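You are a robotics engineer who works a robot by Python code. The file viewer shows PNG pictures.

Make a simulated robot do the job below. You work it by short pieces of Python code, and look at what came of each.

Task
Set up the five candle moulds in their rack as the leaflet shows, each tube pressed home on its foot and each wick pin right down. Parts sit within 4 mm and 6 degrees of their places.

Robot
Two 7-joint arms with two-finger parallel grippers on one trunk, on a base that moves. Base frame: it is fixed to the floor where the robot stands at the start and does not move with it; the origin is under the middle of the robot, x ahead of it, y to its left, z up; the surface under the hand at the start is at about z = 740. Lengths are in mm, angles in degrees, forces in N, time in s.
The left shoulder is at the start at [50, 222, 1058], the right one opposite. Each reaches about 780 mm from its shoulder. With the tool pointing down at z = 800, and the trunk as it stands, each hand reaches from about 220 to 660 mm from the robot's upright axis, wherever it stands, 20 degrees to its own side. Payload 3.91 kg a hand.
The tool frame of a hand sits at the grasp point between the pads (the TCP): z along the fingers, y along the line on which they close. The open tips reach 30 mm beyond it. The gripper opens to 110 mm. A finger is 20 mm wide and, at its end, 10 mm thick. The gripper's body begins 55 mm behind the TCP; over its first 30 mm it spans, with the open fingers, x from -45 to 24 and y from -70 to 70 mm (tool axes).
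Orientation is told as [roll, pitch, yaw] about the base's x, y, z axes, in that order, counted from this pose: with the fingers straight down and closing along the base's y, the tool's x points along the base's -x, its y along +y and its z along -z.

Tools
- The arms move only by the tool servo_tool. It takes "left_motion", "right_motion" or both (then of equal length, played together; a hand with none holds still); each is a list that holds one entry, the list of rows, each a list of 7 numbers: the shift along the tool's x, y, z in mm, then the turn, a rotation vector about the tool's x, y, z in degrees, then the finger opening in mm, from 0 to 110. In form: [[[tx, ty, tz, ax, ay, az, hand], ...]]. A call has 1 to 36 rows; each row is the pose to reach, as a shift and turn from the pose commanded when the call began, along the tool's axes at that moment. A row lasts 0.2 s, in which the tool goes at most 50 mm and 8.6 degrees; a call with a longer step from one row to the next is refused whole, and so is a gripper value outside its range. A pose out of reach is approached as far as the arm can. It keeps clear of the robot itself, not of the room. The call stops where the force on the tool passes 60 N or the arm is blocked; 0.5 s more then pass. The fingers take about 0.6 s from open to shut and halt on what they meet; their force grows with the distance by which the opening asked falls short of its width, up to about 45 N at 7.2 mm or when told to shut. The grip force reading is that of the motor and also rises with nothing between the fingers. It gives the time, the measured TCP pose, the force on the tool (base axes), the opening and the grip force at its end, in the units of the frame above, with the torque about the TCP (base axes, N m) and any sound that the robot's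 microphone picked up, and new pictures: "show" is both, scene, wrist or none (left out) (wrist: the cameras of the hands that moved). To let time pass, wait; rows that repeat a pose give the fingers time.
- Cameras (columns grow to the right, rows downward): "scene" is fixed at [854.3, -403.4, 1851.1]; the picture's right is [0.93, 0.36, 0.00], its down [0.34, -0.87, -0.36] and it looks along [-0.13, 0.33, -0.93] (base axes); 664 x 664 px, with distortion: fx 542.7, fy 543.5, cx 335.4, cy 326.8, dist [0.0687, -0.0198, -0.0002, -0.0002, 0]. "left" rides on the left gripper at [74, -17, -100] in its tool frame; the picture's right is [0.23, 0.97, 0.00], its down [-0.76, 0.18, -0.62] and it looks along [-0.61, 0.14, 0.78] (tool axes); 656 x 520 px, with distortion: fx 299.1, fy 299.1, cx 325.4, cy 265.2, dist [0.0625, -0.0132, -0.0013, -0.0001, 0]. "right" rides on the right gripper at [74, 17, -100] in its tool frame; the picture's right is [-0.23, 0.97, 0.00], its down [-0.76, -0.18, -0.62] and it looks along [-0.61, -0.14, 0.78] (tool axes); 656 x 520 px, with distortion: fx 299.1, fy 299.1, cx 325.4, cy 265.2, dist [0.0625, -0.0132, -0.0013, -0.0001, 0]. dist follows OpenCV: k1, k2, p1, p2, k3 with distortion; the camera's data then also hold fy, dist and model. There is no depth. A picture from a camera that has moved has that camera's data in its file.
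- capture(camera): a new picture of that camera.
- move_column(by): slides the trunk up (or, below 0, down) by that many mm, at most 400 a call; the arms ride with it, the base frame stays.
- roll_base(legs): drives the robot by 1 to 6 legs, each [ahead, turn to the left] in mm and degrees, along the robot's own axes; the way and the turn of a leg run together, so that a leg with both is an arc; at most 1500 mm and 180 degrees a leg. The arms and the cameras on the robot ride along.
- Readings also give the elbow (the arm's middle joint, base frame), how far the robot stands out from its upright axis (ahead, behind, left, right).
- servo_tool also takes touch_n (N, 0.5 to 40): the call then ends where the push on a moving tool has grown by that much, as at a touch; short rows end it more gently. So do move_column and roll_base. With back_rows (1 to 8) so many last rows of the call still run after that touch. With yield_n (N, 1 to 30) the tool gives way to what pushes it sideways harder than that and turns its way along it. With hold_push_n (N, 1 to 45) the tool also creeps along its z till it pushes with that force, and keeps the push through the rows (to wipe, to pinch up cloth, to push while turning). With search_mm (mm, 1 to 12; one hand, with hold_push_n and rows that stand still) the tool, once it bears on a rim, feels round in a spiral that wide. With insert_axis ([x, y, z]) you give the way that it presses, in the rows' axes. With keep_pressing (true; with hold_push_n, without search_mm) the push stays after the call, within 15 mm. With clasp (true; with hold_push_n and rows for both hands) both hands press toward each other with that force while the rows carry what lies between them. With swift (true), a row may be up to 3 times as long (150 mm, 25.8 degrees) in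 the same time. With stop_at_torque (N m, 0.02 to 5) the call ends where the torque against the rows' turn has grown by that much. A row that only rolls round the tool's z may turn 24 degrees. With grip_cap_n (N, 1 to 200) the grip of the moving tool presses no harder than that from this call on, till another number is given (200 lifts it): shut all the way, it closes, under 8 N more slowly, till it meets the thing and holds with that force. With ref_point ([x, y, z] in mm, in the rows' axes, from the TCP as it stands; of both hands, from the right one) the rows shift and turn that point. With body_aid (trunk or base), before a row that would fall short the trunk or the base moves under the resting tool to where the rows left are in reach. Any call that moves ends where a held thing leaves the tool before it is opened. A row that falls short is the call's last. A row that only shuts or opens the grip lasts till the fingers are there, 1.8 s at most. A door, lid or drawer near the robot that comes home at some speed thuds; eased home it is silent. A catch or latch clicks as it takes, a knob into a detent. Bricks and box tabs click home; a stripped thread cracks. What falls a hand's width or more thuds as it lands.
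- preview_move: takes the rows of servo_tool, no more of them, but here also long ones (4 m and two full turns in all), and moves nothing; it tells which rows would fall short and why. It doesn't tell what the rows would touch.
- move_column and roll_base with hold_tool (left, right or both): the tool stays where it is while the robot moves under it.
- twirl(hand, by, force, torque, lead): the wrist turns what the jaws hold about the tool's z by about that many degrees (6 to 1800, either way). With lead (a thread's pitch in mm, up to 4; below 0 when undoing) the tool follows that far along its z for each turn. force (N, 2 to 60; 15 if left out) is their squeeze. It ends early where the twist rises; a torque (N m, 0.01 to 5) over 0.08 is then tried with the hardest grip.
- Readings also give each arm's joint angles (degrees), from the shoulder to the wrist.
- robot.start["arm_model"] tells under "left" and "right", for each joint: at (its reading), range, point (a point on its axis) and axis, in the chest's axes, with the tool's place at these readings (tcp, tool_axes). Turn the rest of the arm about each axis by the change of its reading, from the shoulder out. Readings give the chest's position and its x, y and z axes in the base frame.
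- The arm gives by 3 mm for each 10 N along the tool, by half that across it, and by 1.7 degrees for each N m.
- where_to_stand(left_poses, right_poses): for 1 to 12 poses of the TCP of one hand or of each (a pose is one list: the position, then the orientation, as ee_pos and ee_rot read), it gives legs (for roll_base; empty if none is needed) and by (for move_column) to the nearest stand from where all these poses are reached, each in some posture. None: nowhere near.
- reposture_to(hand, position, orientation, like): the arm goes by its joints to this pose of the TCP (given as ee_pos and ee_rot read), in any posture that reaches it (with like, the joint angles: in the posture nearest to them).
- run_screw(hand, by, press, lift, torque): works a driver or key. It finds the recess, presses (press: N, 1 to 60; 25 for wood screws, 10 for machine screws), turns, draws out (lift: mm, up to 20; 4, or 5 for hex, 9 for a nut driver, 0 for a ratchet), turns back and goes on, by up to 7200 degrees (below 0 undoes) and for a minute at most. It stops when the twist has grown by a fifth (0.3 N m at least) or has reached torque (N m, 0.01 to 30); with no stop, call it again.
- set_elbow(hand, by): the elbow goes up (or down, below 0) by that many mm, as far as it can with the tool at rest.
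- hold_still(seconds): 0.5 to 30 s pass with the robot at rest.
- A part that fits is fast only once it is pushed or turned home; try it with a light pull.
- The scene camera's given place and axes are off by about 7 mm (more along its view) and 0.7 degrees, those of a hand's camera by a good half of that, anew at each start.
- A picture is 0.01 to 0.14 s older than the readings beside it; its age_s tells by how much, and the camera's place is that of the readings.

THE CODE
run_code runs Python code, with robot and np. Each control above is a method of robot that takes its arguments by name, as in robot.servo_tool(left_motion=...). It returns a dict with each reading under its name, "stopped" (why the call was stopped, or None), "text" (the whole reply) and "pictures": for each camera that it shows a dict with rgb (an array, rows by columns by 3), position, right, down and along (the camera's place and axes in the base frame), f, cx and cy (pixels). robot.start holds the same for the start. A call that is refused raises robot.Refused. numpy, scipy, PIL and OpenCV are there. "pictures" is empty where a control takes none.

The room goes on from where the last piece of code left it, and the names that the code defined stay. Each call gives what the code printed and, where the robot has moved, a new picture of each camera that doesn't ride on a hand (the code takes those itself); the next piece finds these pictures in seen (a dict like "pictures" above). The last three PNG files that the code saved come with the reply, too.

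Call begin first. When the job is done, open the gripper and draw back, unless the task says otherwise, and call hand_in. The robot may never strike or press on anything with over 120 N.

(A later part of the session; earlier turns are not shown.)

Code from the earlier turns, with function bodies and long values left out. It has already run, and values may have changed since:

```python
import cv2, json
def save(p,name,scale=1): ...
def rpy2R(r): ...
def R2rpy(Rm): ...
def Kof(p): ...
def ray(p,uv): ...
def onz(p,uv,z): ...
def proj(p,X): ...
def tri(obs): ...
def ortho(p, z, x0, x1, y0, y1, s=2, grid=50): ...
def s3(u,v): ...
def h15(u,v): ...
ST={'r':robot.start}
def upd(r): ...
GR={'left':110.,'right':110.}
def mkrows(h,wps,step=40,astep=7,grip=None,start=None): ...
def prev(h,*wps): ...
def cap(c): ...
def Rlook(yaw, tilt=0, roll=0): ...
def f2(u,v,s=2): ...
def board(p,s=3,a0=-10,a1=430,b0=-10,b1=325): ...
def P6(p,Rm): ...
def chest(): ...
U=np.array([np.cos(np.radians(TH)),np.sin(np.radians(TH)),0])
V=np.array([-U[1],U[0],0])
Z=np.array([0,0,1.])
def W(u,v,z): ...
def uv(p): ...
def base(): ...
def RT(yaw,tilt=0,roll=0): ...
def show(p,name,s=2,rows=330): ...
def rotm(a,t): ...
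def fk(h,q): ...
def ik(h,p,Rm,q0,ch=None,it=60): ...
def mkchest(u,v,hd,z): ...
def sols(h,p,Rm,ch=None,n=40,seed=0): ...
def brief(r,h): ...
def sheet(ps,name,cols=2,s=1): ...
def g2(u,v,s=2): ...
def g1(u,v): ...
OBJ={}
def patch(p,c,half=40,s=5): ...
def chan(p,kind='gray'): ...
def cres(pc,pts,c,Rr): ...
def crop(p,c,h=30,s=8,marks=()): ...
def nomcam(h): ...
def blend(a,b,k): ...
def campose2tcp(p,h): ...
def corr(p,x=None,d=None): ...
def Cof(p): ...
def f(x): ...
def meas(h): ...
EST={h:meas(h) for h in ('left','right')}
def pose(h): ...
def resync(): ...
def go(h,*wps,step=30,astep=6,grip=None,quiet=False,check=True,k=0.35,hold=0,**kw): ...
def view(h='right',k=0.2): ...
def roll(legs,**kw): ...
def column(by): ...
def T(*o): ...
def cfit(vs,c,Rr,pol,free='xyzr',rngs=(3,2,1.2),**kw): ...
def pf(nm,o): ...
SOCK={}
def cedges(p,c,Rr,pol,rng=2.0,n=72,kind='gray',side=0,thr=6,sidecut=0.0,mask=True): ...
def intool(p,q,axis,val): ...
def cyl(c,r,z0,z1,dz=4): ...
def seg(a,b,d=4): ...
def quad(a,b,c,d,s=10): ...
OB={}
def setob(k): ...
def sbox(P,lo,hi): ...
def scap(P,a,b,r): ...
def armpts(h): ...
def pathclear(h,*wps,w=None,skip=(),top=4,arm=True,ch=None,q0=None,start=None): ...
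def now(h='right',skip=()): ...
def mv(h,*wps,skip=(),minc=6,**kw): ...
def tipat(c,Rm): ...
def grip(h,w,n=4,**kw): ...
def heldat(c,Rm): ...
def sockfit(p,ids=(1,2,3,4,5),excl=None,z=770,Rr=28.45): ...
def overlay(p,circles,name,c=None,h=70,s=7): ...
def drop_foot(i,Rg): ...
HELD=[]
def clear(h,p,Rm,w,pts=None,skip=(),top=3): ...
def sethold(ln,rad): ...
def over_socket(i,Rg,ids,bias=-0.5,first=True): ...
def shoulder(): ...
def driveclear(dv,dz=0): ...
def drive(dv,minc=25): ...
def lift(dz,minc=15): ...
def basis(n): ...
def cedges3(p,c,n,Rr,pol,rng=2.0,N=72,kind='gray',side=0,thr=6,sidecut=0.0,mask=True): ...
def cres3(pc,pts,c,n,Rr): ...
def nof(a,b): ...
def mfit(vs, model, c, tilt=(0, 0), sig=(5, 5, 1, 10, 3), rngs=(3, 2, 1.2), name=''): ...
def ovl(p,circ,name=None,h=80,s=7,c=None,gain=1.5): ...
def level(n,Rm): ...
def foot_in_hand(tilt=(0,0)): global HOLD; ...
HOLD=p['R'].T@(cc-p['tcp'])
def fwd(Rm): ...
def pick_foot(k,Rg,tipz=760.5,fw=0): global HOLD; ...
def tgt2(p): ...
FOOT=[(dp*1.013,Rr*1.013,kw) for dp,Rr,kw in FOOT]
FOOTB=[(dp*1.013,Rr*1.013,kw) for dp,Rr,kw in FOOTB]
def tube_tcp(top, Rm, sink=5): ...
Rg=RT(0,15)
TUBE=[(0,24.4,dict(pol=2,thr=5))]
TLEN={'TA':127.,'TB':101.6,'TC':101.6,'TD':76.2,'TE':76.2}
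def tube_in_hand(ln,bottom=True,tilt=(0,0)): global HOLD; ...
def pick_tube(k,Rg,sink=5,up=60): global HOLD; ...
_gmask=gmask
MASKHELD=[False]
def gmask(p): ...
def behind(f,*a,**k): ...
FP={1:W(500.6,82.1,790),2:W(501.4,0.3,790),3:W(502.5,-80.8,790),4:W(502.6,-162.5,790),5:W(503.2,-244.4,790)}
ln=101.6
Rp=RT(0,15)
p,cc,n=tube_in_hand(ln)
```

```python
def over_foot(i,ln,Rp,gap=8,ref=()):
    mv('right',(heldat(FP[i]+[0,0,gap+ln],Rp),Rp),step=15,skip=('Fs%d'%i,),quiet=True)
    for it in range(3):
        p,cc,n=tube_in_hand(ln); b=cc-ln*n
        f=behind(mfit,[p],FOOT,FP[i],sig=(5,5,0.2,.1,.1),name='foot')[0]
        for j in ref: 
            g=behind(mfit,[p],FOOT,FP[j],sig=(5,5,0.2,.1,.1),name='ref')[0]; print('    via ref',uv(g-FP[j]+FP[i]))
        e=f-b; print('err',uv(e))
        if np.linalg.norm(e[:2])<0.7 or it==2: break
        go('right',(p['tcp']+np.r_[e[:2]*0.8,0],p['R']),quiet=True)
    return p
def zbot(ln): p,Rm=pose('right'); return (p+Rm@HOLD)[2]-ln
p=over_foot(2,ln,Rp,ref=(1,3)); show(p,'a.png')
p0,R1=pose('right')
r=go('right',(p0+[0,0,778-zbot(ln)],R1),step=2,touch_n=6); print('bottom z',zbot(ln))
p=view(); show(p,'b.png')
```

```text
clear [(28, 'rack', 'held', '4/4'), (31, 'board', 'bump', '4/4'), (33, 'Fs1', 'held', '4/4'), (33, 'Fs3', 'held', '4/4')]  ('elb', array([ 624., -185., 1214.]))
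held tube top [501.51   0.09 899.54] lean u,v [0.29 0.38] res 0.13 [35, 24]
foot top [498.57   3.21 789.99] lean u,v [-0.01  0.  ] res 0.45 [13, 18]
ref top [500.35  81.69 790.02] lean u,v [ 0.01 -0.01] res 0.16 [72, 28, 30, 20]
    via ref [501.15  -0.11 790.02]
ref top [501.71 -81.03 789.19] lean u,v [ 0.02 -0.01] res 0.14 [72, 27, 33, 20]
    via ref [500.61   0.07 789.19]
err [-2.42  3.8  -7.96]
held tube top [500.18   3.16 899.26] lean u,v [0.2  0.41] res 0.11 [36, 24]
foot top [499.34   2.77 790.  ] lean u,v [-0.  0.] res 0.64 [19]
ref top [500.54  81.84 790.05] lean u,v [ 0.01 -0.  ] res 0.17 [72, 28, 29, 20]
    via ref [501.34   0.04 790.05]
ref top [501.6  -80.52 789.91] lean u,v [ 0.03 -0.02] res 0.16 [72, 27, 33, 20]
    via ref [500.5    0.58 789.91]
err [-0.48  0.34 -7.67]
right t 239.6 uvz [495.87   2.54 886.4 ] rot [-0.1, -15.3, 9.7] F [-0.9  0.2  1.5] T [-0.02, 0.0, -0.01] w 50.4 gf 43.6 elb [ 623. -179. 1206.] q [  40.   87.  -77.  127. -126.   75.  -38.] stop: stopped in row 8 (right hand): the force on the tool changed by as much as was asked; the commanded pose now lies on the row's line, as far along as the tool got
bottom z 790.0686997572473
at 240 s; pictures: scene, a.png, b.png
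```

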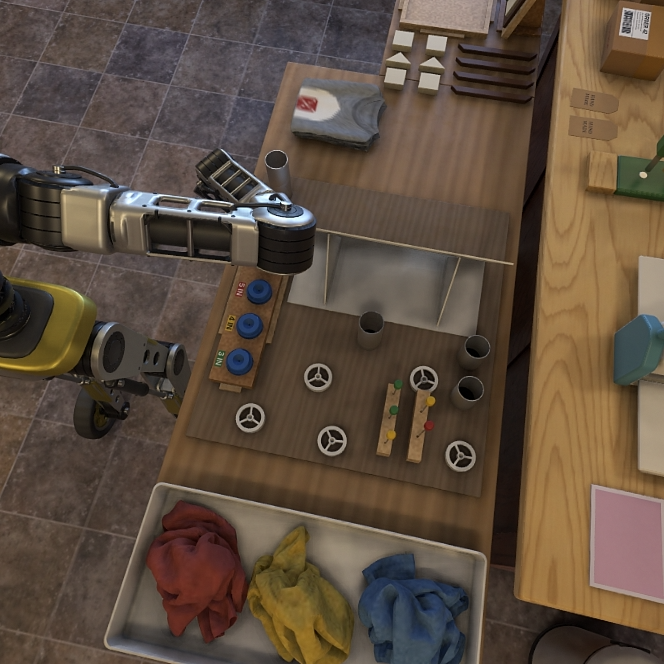

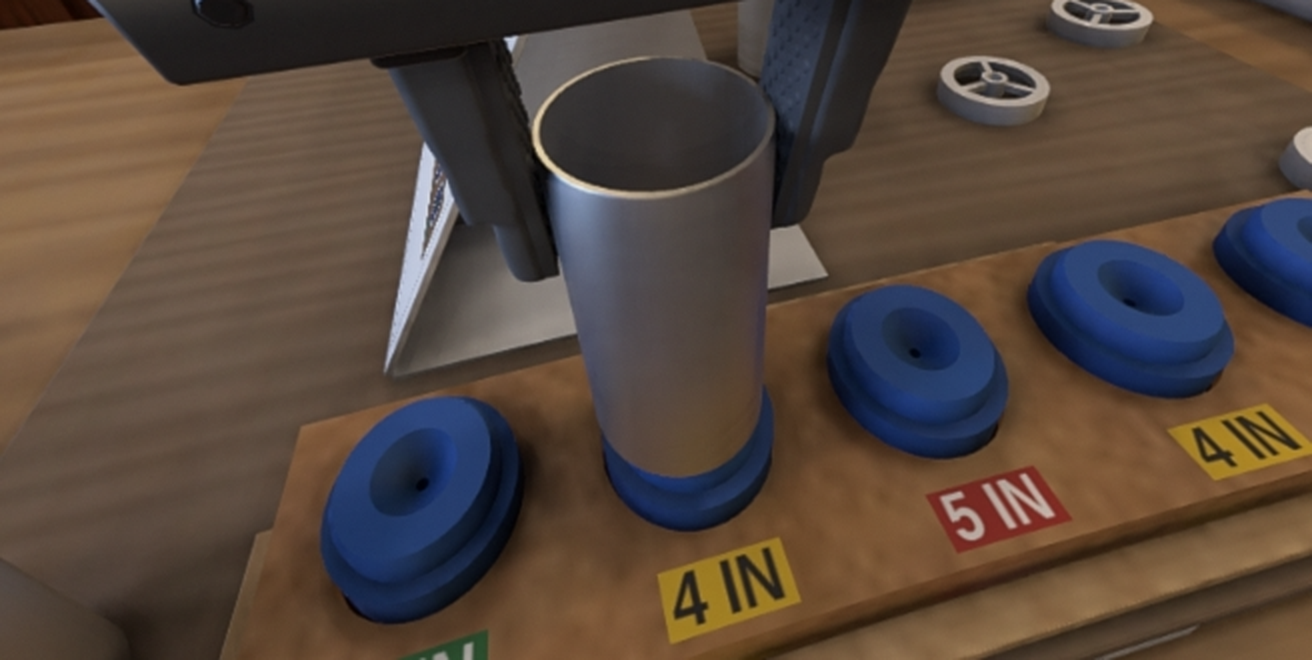

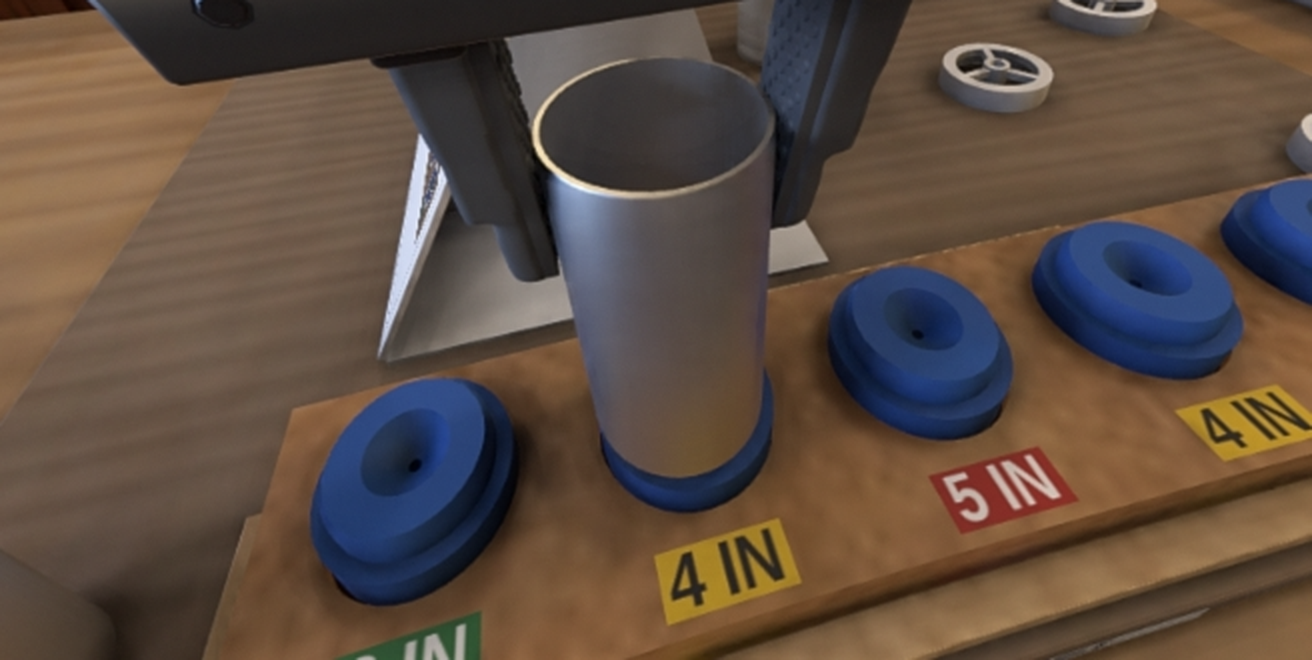

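```python
def ref_shift(p,ref):
    ds=[]
    for j in ref:
        g=behind(mfit,[p],FOOT,FP[j],sig=(5,5,1.0,.1,.1),name='ref%d'%j)[0]; ds.append(g-FP[j])
    return np.mean(ds,0)
def over_foot(i,ln,Rp,ref,gap=6,first=True):
    if first: mv('right',(heldat(FP[i]+[0,0,gap+ln],Rp),Rp),step=15,skip=('Fs%d'%i,),quiet=True)
    for it in range(3):
        p,cc,n=tube_in_hand(ln); b=cc-ln*n
        e=FP[i]+ref(p)-b; print('err',uv(e))
        if np.linalg.norm(e[:2])<0.7 or it==2: break
        go('right',(p['tcp']+np.r_[e[:2]*0.8,0],p['R']),quiet=True)
    return p
FP[2]=W(501.4,0.5,790)
p0,R1=pose('right'); r=go('right',(p0+[0,0,5],R1),step=3)
p=over_foot(2,ln,Rp,lambda p:ref_shift(p,(1,3)),first=False)
p0,R1=pose('right')
r=go('right',(p0+[0,0,778-zbot(ln)],R1),step=2,touch_n=6); print('bottom z',zbot(ln))
p=view(); show(p,'b.png')
```

```text
right t 240.3 uvz [497.22   3.33 889.9 ] rot [-0.1, -15.3, 9.7] F [-0.5 -0.8  0.2] T [-0.01, 0.03, 0.03] w 50.4 gf 43.4 elb [ 625. -181. 1205.] q [  40.   87.  -76.  128. -126.   76.  -38.] stop: None
held tube top [499.44   3.17 896.02] lean u,v [0.09 0.4 ] res 0.14 [35, 24]
ref1 top [501.1   81.68 791.49] lean u,v [ 0.02 -0.  ] res 0.13 [70, 28, 30, 19]
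ref3 top [502.97 -80.98 790.42] lean u,v [ 0.01 -0.  ] res 0.12 [72, 27, 33, 20]
err [ 2.61 -2.27 -3.47]
held tube top [501.84   1.57 895.35] lean u,v [0.1  0.42] res 0.15 [33, 24]
ref1 top [500.81  81.45 790.4 ] lean u,v [ 0.02 -0.  ] res 0.15 [71, 28, 31, 20]
ref3 top [502.53 -81.16 789.68] lean u,v [ 0.01 -0.01] res 0.14 [72, 27, 33, 20]
err [-0.13 -0.83 -3.72]
held tube top [502.17   0.89 894.87] lean u,v [0.12 0.45] res 0.11 [33, 24]
ref1 top [500.78  82.02 790.28] lean u,v [ 0.02 -0.  ] res 0.15 [72, 28, 29, 20]
ref3 top [502.37 -80.52 789.54] lean u,v [ 0.01 -0.01] res 0.12 [72, 27, 33, 20]
err [-0.55  0.52 -3.37]
right t 243.5 uvz [499.21  -0.46 875.5 ] rot [0.0, -15.3, 9.6] F [ 0.4 -0.6  0.3] T [-0.02, 0.02, -0.03] w 50.4 gf 43.7 elb [ 622. -179. 1203.] q [  39.   86.  -77.  126. -128.   74.  -38.] stop: None
bottom z 778.3967246176181
at 244 s; pictures: scene, b.png
```

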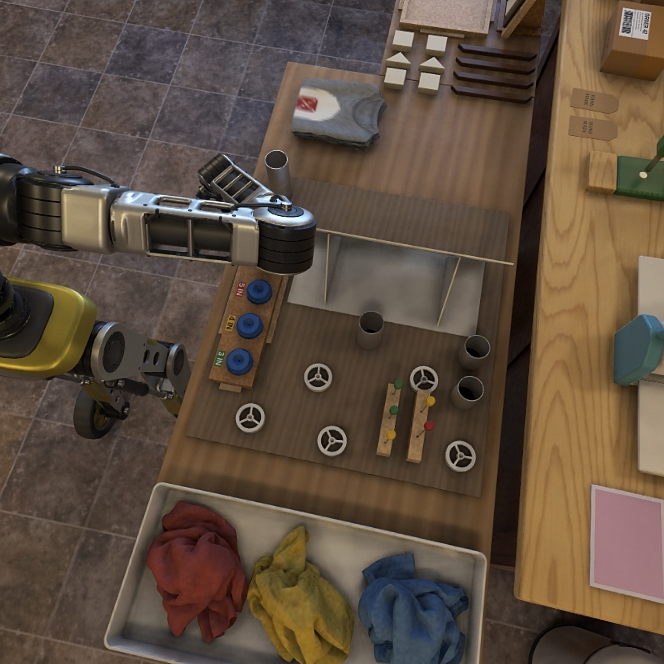

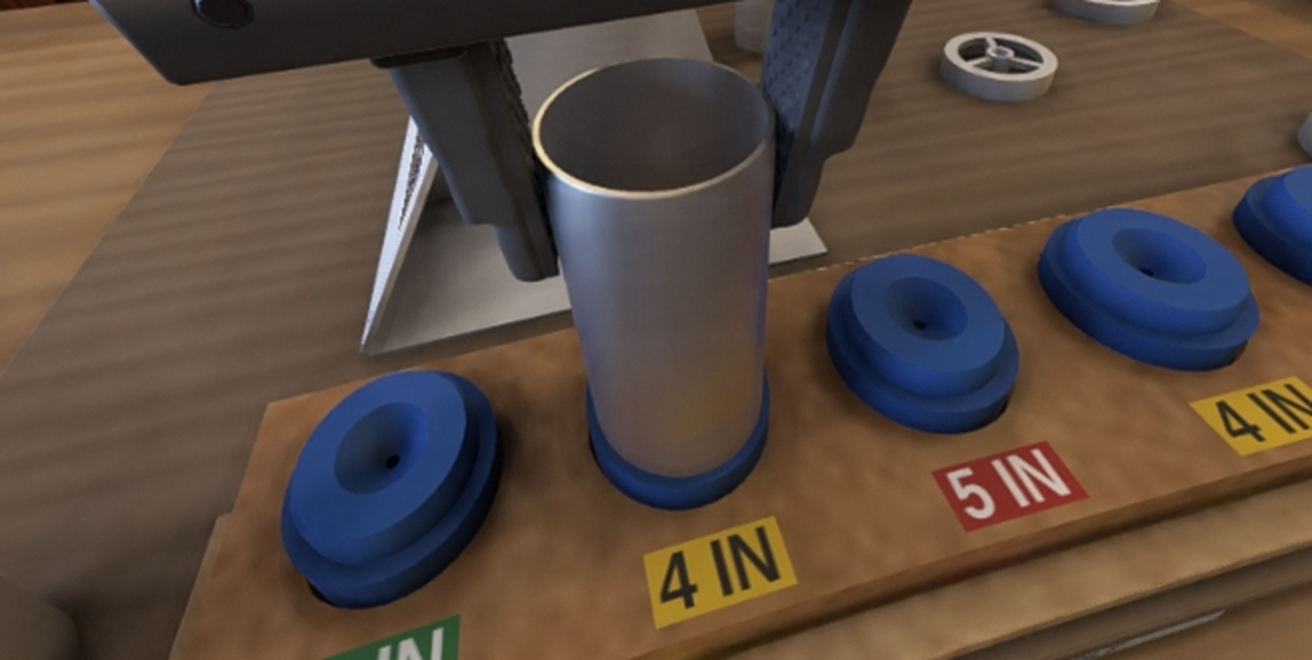

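```python
p,cc,n=tube_in_hand(ln); s=ref_shift(p,(1,3)); print('bottom rel foot top',uv(cc-ln*n-FP[2]-s))
def press_steps(n,dz=1.0,fmax=25):
    for i in range(n):
        R1=pose('right')[1]; d=R1.T@(-Z*dz)
        r=upd(robot.servo_tool(right_motion=[[[*map(float,d),0,0,0,GR['right']]]*3])); EST['right']=meas('right')
        F=uv(r['right_ft_force']); print(i,'z',r['right_ee_pos'][2],'F',np.round(F,1),r['stopped'],[l for l in r['text'].split('\n') if 'sound' in l or 'click' in l or 'heard' in l])
        if F[2]>fmax or r['stopped']: break
    return r
r=press_steps(14,1.0,25); print(r['text'])
p,cc,n=tube_in_hand(ln); s=ref_shift(p,(1,3)); print('bottom rel foot top',uv(cc-ln*n-FP[2]-s)); show(p,'b.png')
```

```text
held tube top [501.84   0.17 880.38] lean u,v [0.16 0.32] res 0.05 [29, 24]
ref1 top [500.83  81.59 789.67] lean u,v [ 0.02 -0.  ] res 0.15 [71, 28, 32, 20]
ref3 top [502.51 -81.04 788.69] lean u,v [ 0.02 -0.01] res 0.13 [72, 27, 31, 20]
bottom rel foot top [  0.04  -0.52 -10.4 ]
0 z 875.5 F [-0.4 -1.1  5. ] None ['heard: snap']
1 z 875.5 F [ 0.2 -1.2  7.9] None []
2 z 875.5 F [ 2.1 -1.6 10.9] None []
3 z 875.4 F [ 0.6 -2.1 13.1] None []
4 z 875.4 F [ 0.3 -2.7 16.1] None []
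5 z 875.4 F [ 2.1 -1.8 15.3] None []
6 z 875.0 F [ 2.1 -2.6 21. ] None []
7 z 875.0 F [ 2.  -1.9 23.8] None []
8 z 874.9 F [ 1.7 -2.6 25.3] None []
clock: 249.8
left_ee_pos: [-161.0, 33.6, 1165.6]
left_ee_rot: [-0.2, -10.2, 101.3]
left_ft_force: [-0.2, -0.9, 0.0]
left_mean force: [0.35, 0.21, -0.4]
left_wrist_torque: [-0.02, 0.01, 0.04]
left_width: 110.1
left_finger_force: 0.0
left_joint angles: [140.4, 66.5, -117.9, 129.8, 107.8, -87.8, 59.1]
left_elbow: [-356.5, -204.7, 1329.9]
right_ee_pos: [491.1, 84.7, 874.9]
right_ee_rot: [-0.1, -15.3, 9.6]
right_ft_force: [2.1, -2.3, 25.3]
right_mean force: [1.93, -2.04, 24.99]
right_wrist_torque: [-0.17, 0.03, 0.02]
right_width: 50.4
right_finger_force: 43.9
right_joint angles: [38.7, 86.0, -77.1, 125.9, -128.0, 73.8, -37.9]
right_elbow: [640.9, -69.5, 1202.7]
right joints allow a turn about the tool's z of: [210.0, -130.0]
trunk travel left (down, up): [-472.0, 11.0]
robot x, y, heading: [148.7, -253.5, 101.0]
stands out: [372.0, 293.0, 556.0, 579.0]
chest position: [150.0, -250.1, 1229.8]
chest axes: [[-0.1948, 0.9808, 0.0014], [-0.9808, -0.1948, -0.0015], [-0.0012, -0.0017, 1.0]]
stops so far: 2
held tube top [501.23   1.67 880.38] lean u,v [0.08 0.35] res 0.07 [30, 24]
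ref1 top [500.99  82.25 789.44] lean u,v [ 0.03 -0.  ] res 0.18 [71, 28, 31, 20]
ref3 top [502.46 -80.47 788.97] lean u,v [ 0.02 -0.  ] res 0.14 [72, 27, 33, 20]
bottom rel foot top [ -0.48   0.31 -10.43]
at 250 s; pictures: scene, b.png
```

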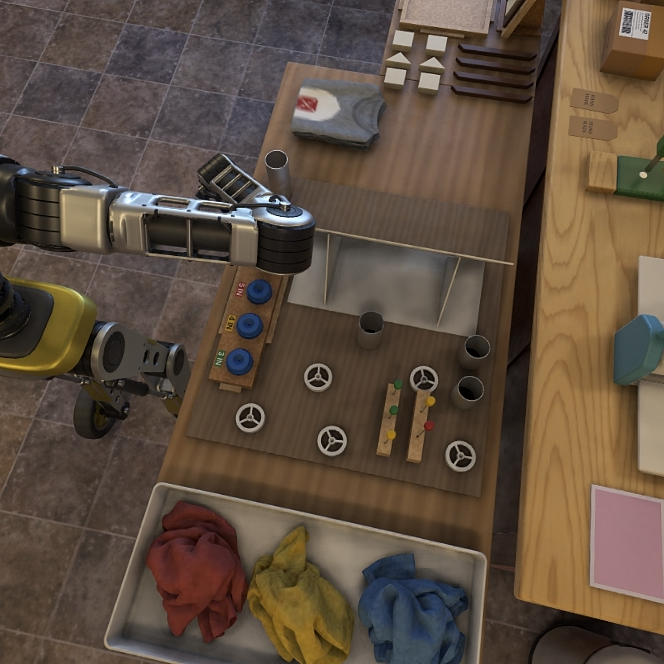

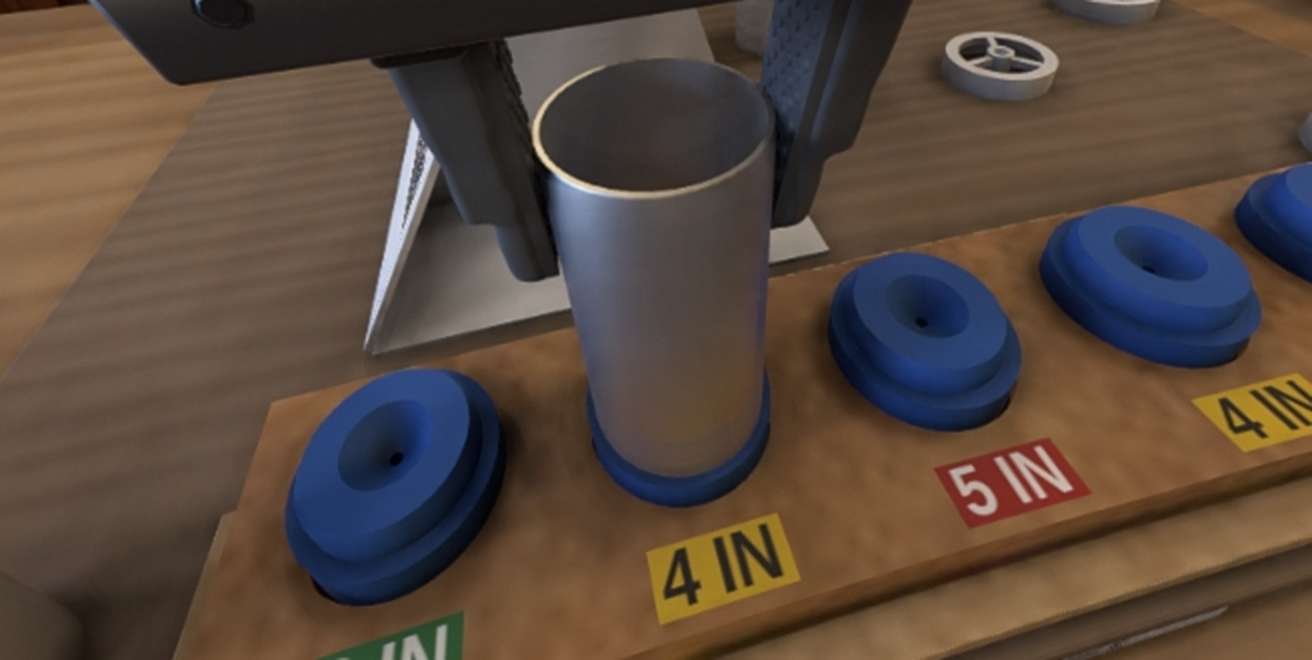

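```python
def unload():
    for i in range(5):
        F=np.array(ST['r'].get('right_mean force',ST['r']['right_ft_force']))
        if F[2]<2.5: break
        R1=pose('right')[1]; d=R1.T@(Z*(F[2]-1)/3.0)
        r=upd(robot.servo_tool(right_motion=[[[*map(float,d*t),0,0,0,GR['right']] for t in (0.5,1,1,1)]])); EST['right']=meas('right'); print('unload F',np.round(uv(r['right_ft_force']),1))
def release_tube(i,ln,w=62,up=50):
    unload(); grip('right',w,n=3); HELD.clear()
    OBJ['Ts%d'%i]=np.r_[FP[i][:2],779.3+ln]; 
    p0,R1=pose('right'); go('right',(p0+[0,0,up],R1),step=15,quiet=True); setob('Ts%d'%i)
    p=view(); mfit([p],TUBE,OBJ['Ts%d'%i],sig=(5,5,3,3,3),name='tube %d'%i); return p
p=release_tube(2,ln); show(p,'a.png')
Rg=RT(0,15)
r=mv('right',(W(490,40,970),Rg),(tube_tcp(OBJ['TA'],Rg)+[0,0,100],Rg),(tube_tcp(OBJ['TA'],Rg)+[0,0,55],Rg),grip=70)
p=view(); show(p,'b.png'); OBJ['TA']=mfit([p],TUBE,OBJ['TA'],sig=(5,5,3,1,1),name='TA')[0]
```

```text
unload F [ 0.7 -0.1  4.8]
unload F [0.2 0.4 2.9]
right t 252.6 uvz [499.08  -0.03 873.6 ] rot [0.0, -15.2, 9.6] F [ 0.1  0.4 -0.8] T [-0.05, 0.03, 0.02] w 62.5 gf 0.1 elb [ 622. -181. 1205.] q [  38.   86.  -77.  126. -128.   73.  -38.] stop: None
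tube 2 top [501.26   0.89 881.39] lean u,v [0.25 0.5 ] res 0.03 [47]
clear [(21, 'TA', 'tip', '19/19'), (21, 'Ts2', 'tip', '1/19'), (38, 'board', 'bump', '1/19'), (46, 'TA', 'finger', '19/19')]  ('elb', array([ 566.,  -57., 1139.]))
right t 256.5 uvz [477.13 196.38 925.5 ] rot [-0.2, -14.7, 9.6] F [-0.1  0.1 -0.7] T [0.02, 0.03, 0.01] w 70.4 gf 0.1 elb [ 564.  -57. 1140.] q [  56.   58.  -66.   91. -120.   93.  -58.] stop: None
TA top [482.59 194.12 874.39] lean u,v [0.14 0.15] res 0.01 [72]
at 256 s; pictures: scene, a.png, b.png
```

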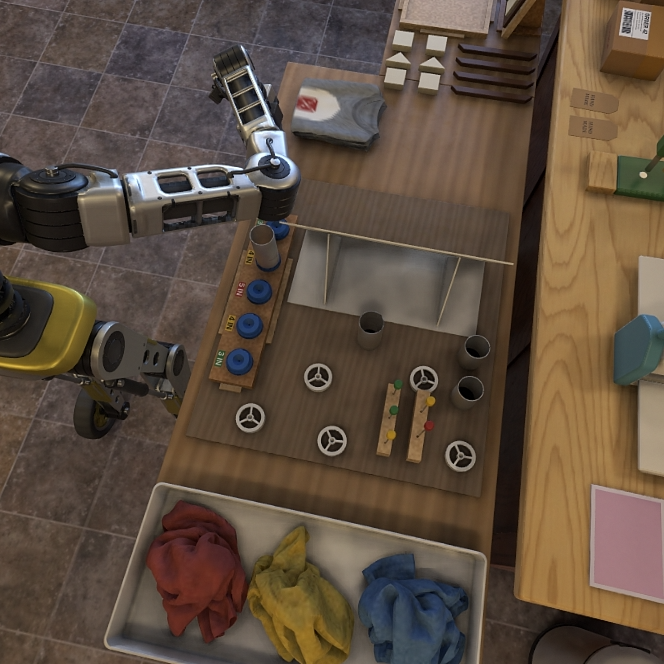

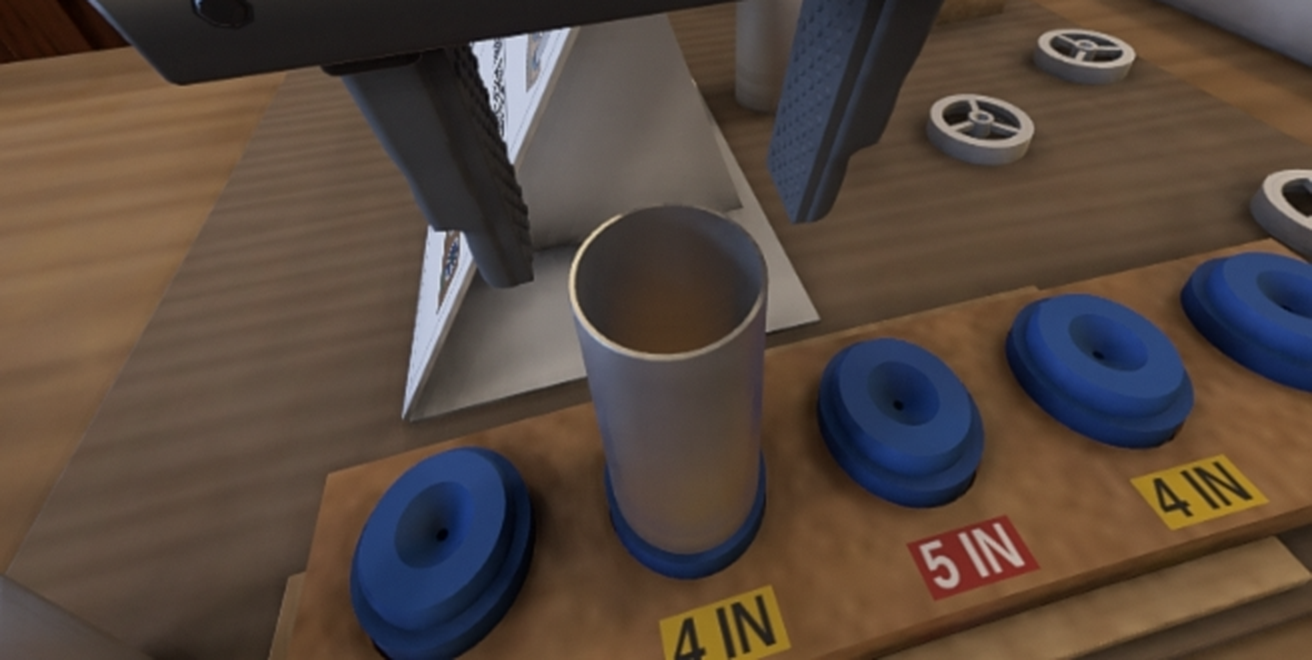

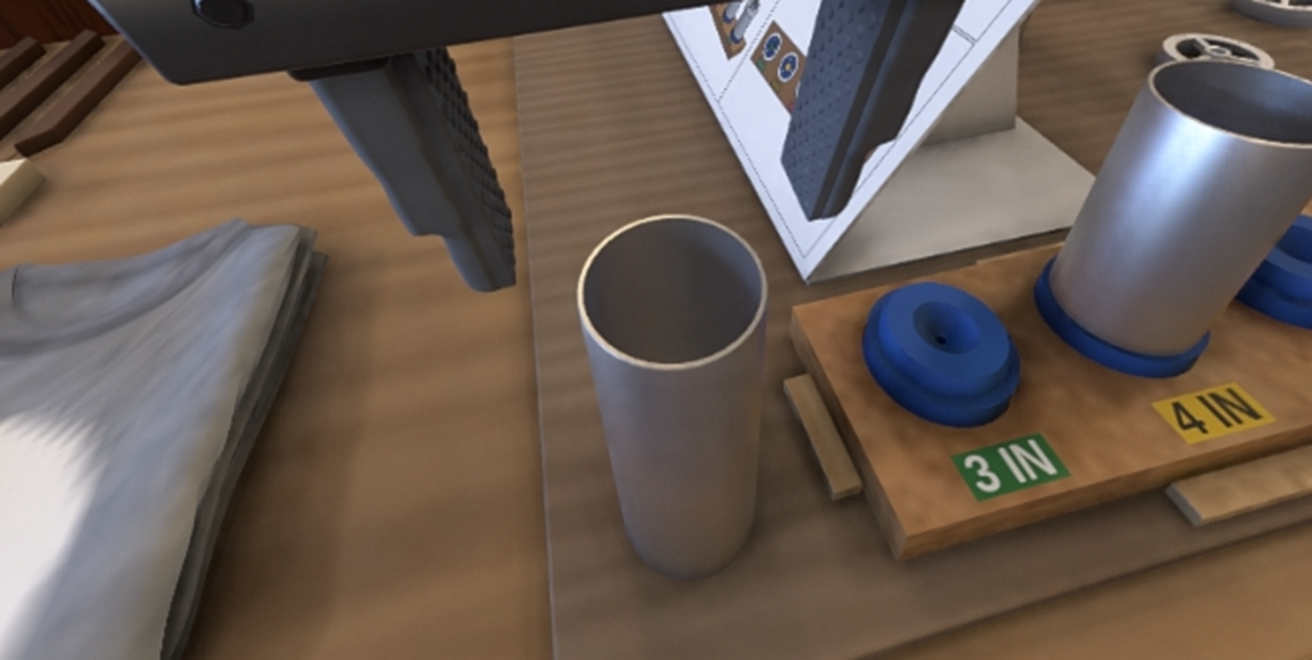

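```python
r=upd(robot.set_elbow(hand='right',by=50)); EST['right']=blend(EST['right'],meas('right'),0.5); brief(r,'right'); now()
ln=127.
p,cc,n=pick_tube('TA',Rg,up=60); show(p,'a.png')
r=mv('right',(heldat(W(480,170,915+ln),Rg),Rg),step=25)
r=roll([[0,-2.6]])
r=drive(-140); now()
```

```text
right t 257.6 uvz [476.85 196.53 925.6 ] rot [-0.2, -14.7, 9.6] F [ 0.5  0.7 -0.3] T [0.01, 0.02, -0.01] w 70.4 gf 0.0 elb [ 571.  -45. 1186.] q [  76.   60.  -93.   91. -110.   84.  -53.] stop: None
now [(21, 'TA', 'tip'), (47, 'TA', 'finger'), (97, 'board', 'elbow'), (99, 'TA', 'body')]
clear [(82, 'Fs1', 'tip', '3/3'), (84, 'board', 'elbow', '3/3'), (90, 'rack', 'tip', '3/3'), (101, 'board', 'fore', '3/3')]  ('elb', array([ 565.,  -41., 1174.]))
now [(82, 'Fs1', 'tip'), (83, 'board', 'elbow'), (90, 'rack', 'tip'), (100, 'board', 'upper')]
TA top [482.86 194.76 874.06] lean u,v [0.19 0.14] res 0.04 [72]
right t 260.7 uvz [479.71 193.61 867.9 ] rot [0.0, -15.1, 9.6] F [-0.7  0.9 -1.4] T [0.0, -0.02, 0.0] w 70.4 gf 0.1 elb [ 560.  -39. 1166.] q [  70.   56.  -95.   86. -113.   77.  -52.] stop: None
now [(66, 'Fs1', 'tip'), (70, 'rack', 'tip'), (75, 'board', 'elbow'), (86, 'Fs1', 'finger')]
right t 262.6 uvz [480.33 193.71 870.2 ] rot [0.0, -15.2, 9.6] F [-0.6  0.6  0.2] T [0.0, -0.01, 0.03] w 50.8 gf 13.3 elb [ 563.  -37. 1164.] q [  70.   56.  -95.   86. -113.   77.  -53.] stop: None
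right t 263.1 uvz [480.25 193.82 870.2 ] rot [0.0, -15.2, 9.6] F [1.  1.  0.1] T [-0.02, 0.02, -0.01] w 50.4 gf 44.1 elb [ 563.  -37. 1164.] q [  70.   56.  -95.   86. -113.   77.  -53.] stop: None
clear [(41, 'rack', 'held', '1/4'), (61, 'Fs1', 'held', '1/4'), (81, 'board', 'elbow', '1/4'), (84, 'Fs1', 'tip', '1/4')]  ('elb', array([ 572.,  -47., 1187.]))
held tube top [483.   193.57 934.58] lean u,v [0.51 0.52] res 0.12 [36]
HOLD [-4.25  0.02 -4.28]
clear [(63, 'rack', 'held', '1/8'), (69, 'Fs1', 'held', '1/8'), (101, 'board', 'elbow', '1/8'), (105, 'board', 'held', '1/8')]  ('elb', array([ 590.,  -69., 1221.]))
right t 265.8 uvz [ 478.12  170.45 1037.4 ] rot [0.0, -15.2, 9.6] F [-0.9 -0.3 -1.2] T [0.01, 0.02, 0.0] w 50.4 gf 43.8 elb [ 588.  -69. 1220.] q [  89.   66.  -89.  103. -103.   99.  -53.] stop: None
base u,v,head [ 102.9 -271.9   89.1] chest [ 106.7  -270.38 1224.6 ] None [487.0, 293.0, 555.0, 549.0]
   > stops so far: 2
drive clear 33 ('Ts2', 'held')
base u,v,head [ 105.5 -408.3   89.1] chest [ 105.79 -409.48 1224.6 ] None [487.0, 293.0, 554.0, 549.0]
   > stops so far: 2
shoulder [ 328.68 -363.59 1224.6 ]
now [(34, 'Ts2', 'held'), (36, 'board', 'held'), (51, 'board', 'tip'), (60, 'board', 'finger')]
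at 268 s; pictures: scene, a.png
```

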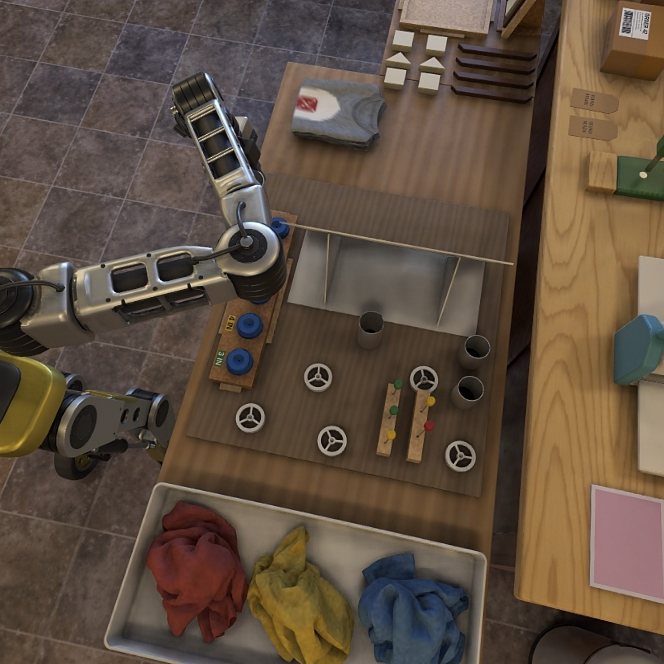

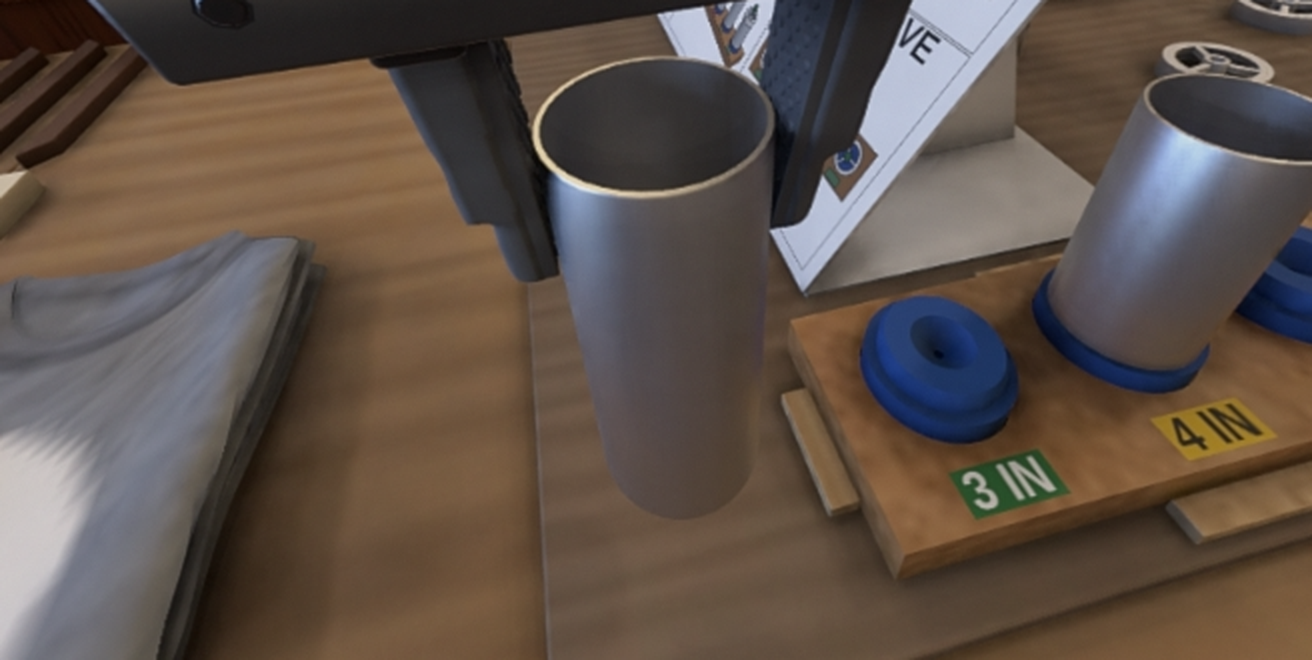

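```python
Rp=RT(0,15)
r=mv('right',(heldat(W(490,-81,915+ln),Rp),Rp),(heldat(FP[3]+[0,0,70+ln],Rp),Rp),step=20)
p,cc,n=tube_in_hand(ln); now(); show(p,'a.png')
for i in (3,4,5): behind(mfit,[p],FOOT,FP[i],sig=(5,5,1,.1,.1),name='foot %d'%i)
p=over_foot(3,ln,Rp,lambda p:ref_shift(p,(4,)))
def seat_tube(i,ln,ref,fmax=20):
    p0,R1=pose('right')
    r=go('right',(p0+[0,0,781-zbot(ln)],R1),step=2,touch_n=6); zb=zbot(ln); print('bottom z',round(zb,1))
    if zb>784: print('NOT ON'); return view(),False
    r=press_steps(12,1.5,fmax)
    p,cc,n=tube_in_hand(ln); s=ref(p); print('bottom rel foot top',uv(cc-ln*n-FP[i]-s)); return p,True
p,ok=seat_tube(3,ln,lambda p:ref_shift(p,(4,))); show(p,'b.png')
```

```text
clear [(30, 'Ts2', 'held', '11/11'), (37, 'board', 'held', '1/11'), (45, 'board', 'bump', '11/11'), (49, 'board', 'finger', '11/11')]  ('elb', array([ 622., -308., 1215.]))
right t 270.9 uvz [498.73 -80.09 982.5 ] rot [0.0, -14.8, 9.8] F [ 0.   0.6 -1. ] T [0.0, 0.0, -0.02] w 50.4 gf 44.0 elb [ 624. -308. 1212.] q [  80.   82.  -92.  123. -109.   91.  -48.] stop: None
held tube top [502.16 -80.26 987.21] lean u,v [0.45 0.1 ] res 0.15 [40, 24]
now [(30, 'Ts2', 'held'), (45, 'board', 'bump'), (50, 'board', 'finger'), (50, 'board', 'held')]
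foot 3 top [501.63 -80.71 790.38] lean u,v [ 0.01 -0.  ] res 0.16 [39, 31, 19]
foot 4 top [ 502.18 -162.58  790.57] lean u,v [ 0. -0.] res 0.23 [68, 27, 33, 20]
foot 5 top [ 503.31 -244.77  789.63] lean u,v [ 0.   -0.01] res 0.17 [65, 26, 32, 21]
clear [(22, 'Ts2', 'tip', '5/5'), (26, 'rack', 'held', '5/5'), (30, 'Ts2', 'held', '1/5'), (32, 'Fs2', 'held', '5/5')]  ('elb', array([ 618., -295., 1199.]))
held tube top [502.69 -80.61 922.84] lean u,v [0.44 0.08] res 0.14 [42, 24]
ref4 top [ 502.08 -162.93  789.57] lean u,v [ 0.01 -0.01] res 0.13 [72, 27, 33, 20]
err [ 0.25 -0.43 -6.28]
right t 274.2 uvz [500.42 -82.1  902.8 ] rot [0.0, -14.8, 9.7] F [-0.2  0.   0.1] T [-0.03, 0.02, -0.01] w 50.4 gf 43.7 elb [ 618. -292. 1196.] q [  71.   78.  -97.  118. -118.   80.  -45.] stop: None
bottom z 781.0
0 z 900.9 F [0.1 0.1 0.6] None ['heard: snap']
1 z 900.8 F [-0.6 -0.8  2.6] None []
2 z 900.7 F [ 0.4 -1.4  6.9] None []
3 z 902.2 F [ 1.4 -1.2  9.7] None []
4 z 902.2 F [ 1.7 -1.8 15.1] None []
5 z 902.2 F [ 1.3 -0.1 16.1] None []
6 z 901.5 F [ 2.8 -2.5 19. ] None []
7 z 901.5 F [ 1.8 -2.4 23.3] None []
held tube top [501.94 -80.41 906.61] lean u,v [-0.02  0.05] res 0.08 [42, 24]
ref4 top [ 502.85 -162.89  789.87] lean u,v [ 0.01 -0.01] res 0.12 [72, 27, 32, 20]
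bottom rel foot top [ -0.77   0.67 -10.26]
at 280 s; pictures: scene, a.png, b.png
```

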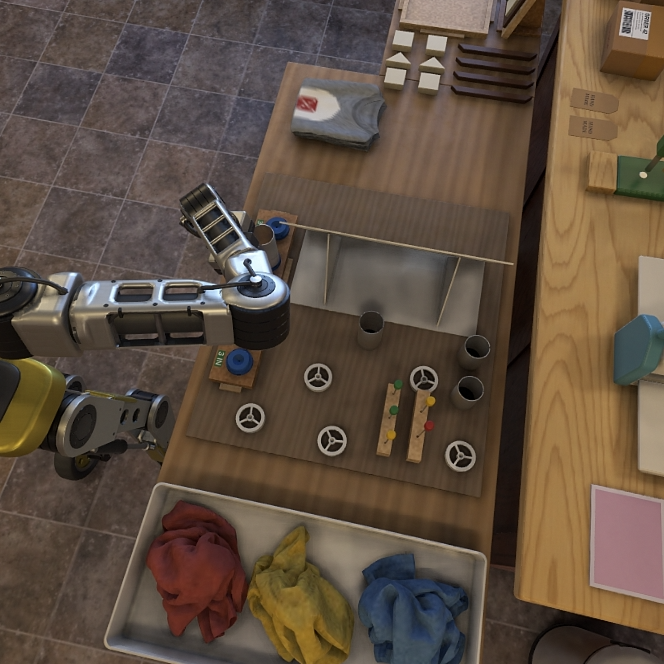

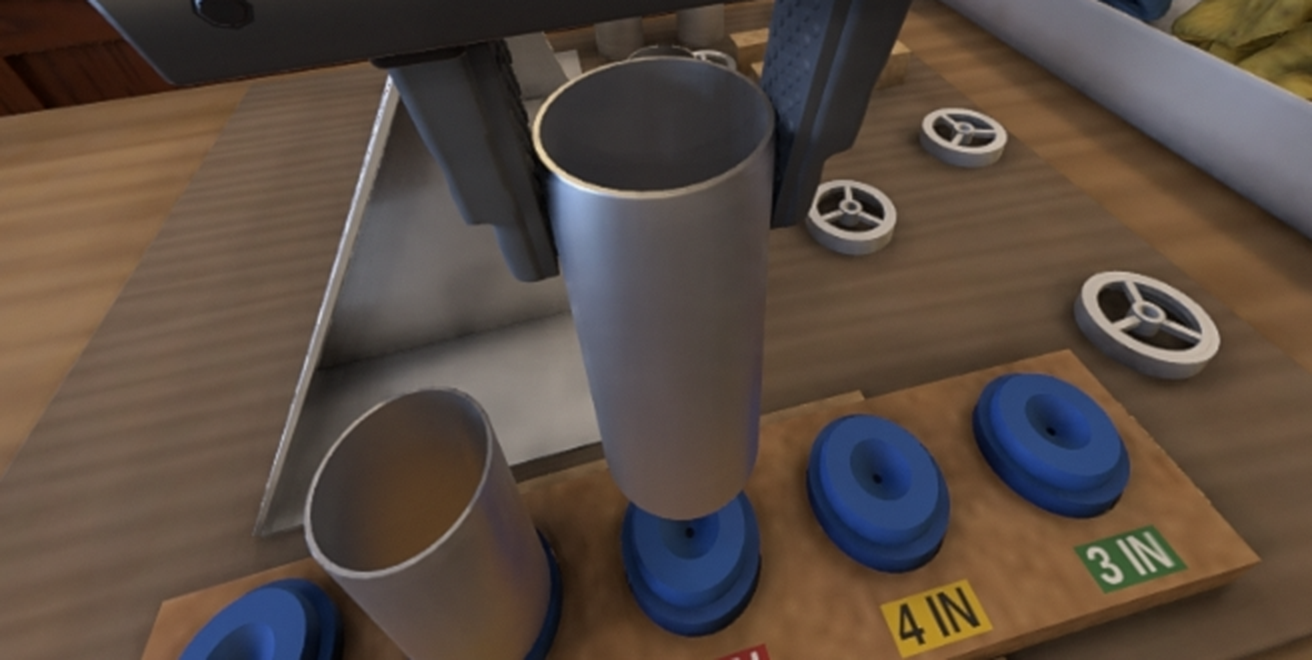

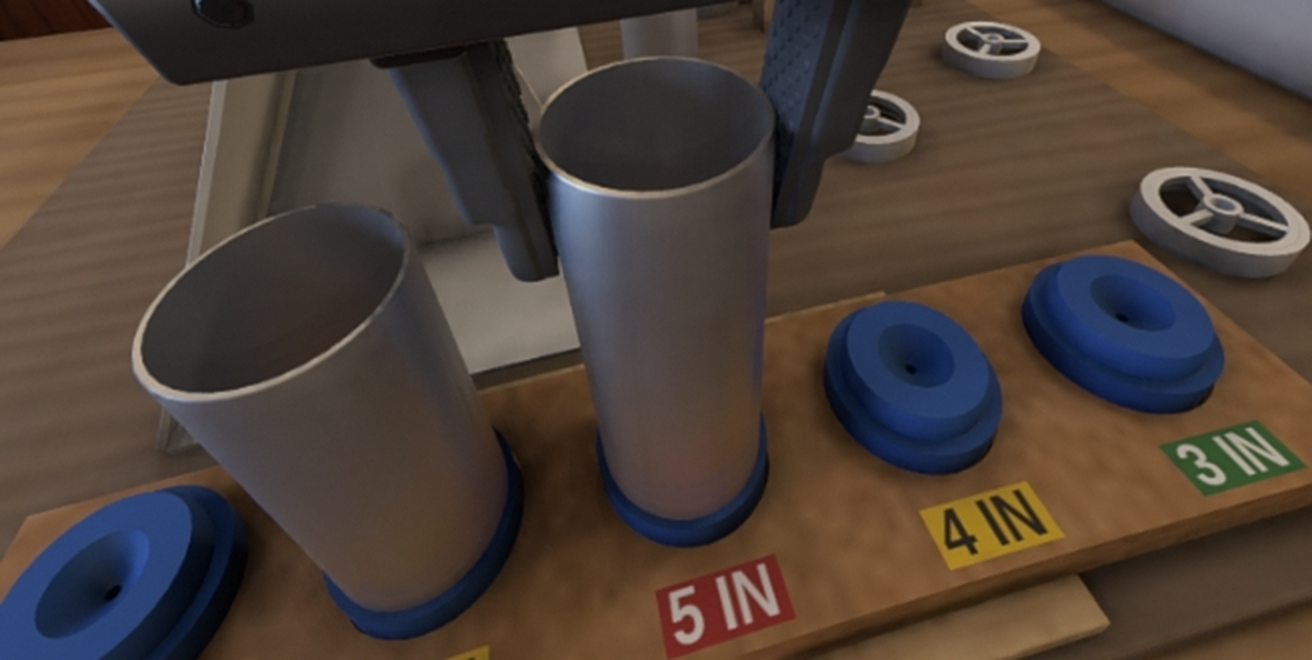

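```python
p=release_tube(3,ln); show(p,'a.png')
Rg=RT(15,15)
r=mv('right',(W(500,-130,970),RT(0,15)),(W(600,-200,960),Rg),(tube_tcp(OBJ['TC'],Rg)+[0,0,90]-20*V,Rg),(tube_tcp(OBJ['TC'],Rg)+[0,0,55],Rg),grip=68); now()
p=view(); show(p,'b.png'); OBJ['TC']=mfit([p],TUBE,OBJ['TC'],sig=(5,5,3,1,1),name='TC')[0]
pathclear('right',(tube_tcp(OBJ['TC'],Rg),Rg),skip=('TC',))
```

```text
unload F [0.1 0.2 6.2]
unload F [-0.3  1.3  2.7]
right t 282.5 uvz [499.1  -80.87 899.9 ] rot [0.1, -15.1, 9.8] F [-0.5  0.2  0.2] T [0.0, -0.03, -0.02] w 62.4 gf 0.1 elb [ 616. -286. 1197.] q [  72.   77. -100.  117. -118.   79.  -44.] stop: None
tube 3 top [501.92 -80.3  907.72] lean u,v [1.05 0.32] res 0.2 [69]
clear [(18, 'Ts3', 'tip', '1/27'), (20, 'TC', 'tip', '27/27'), (33, 'board', 'body', '27/27'), (41, 'board', 'bump', '1/27')]  ('elb', array([ 626., -383., 1225.]))
right t 287.3 uvz [ 754.91 -134.07  897.4 ] rot [-0.2, -14.9, 24.6] F [-0.1 -0.4 -0.5] T [0.0, 0.0, -0.02] w 68.4 gf 0.0 elb [ 626. -383. 1224.] q [  72.   96. -103.   85. -101.   54. -110.] stop: None
now [(20, 'TC', 'tip'), (33, 'board', 'body'), (46, 'TC', 'finger'), (54, 'board', 'wrist')]
TC top [ 759.28 -130.16  849.35] lean u,v [ 0.11 -0.07] res 0.01 [72]
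clear [(35, 'board', 'body', '1/4'), (41, 'board', 'wrist', '4/4'), (54, 'board', 'fore', '4/4'), (65, 'board', 'bump', '1/4')]  ('elb', array([ 626., -352., 1210.]))
at 287 s; pictures: scene, a.png, b.png
```

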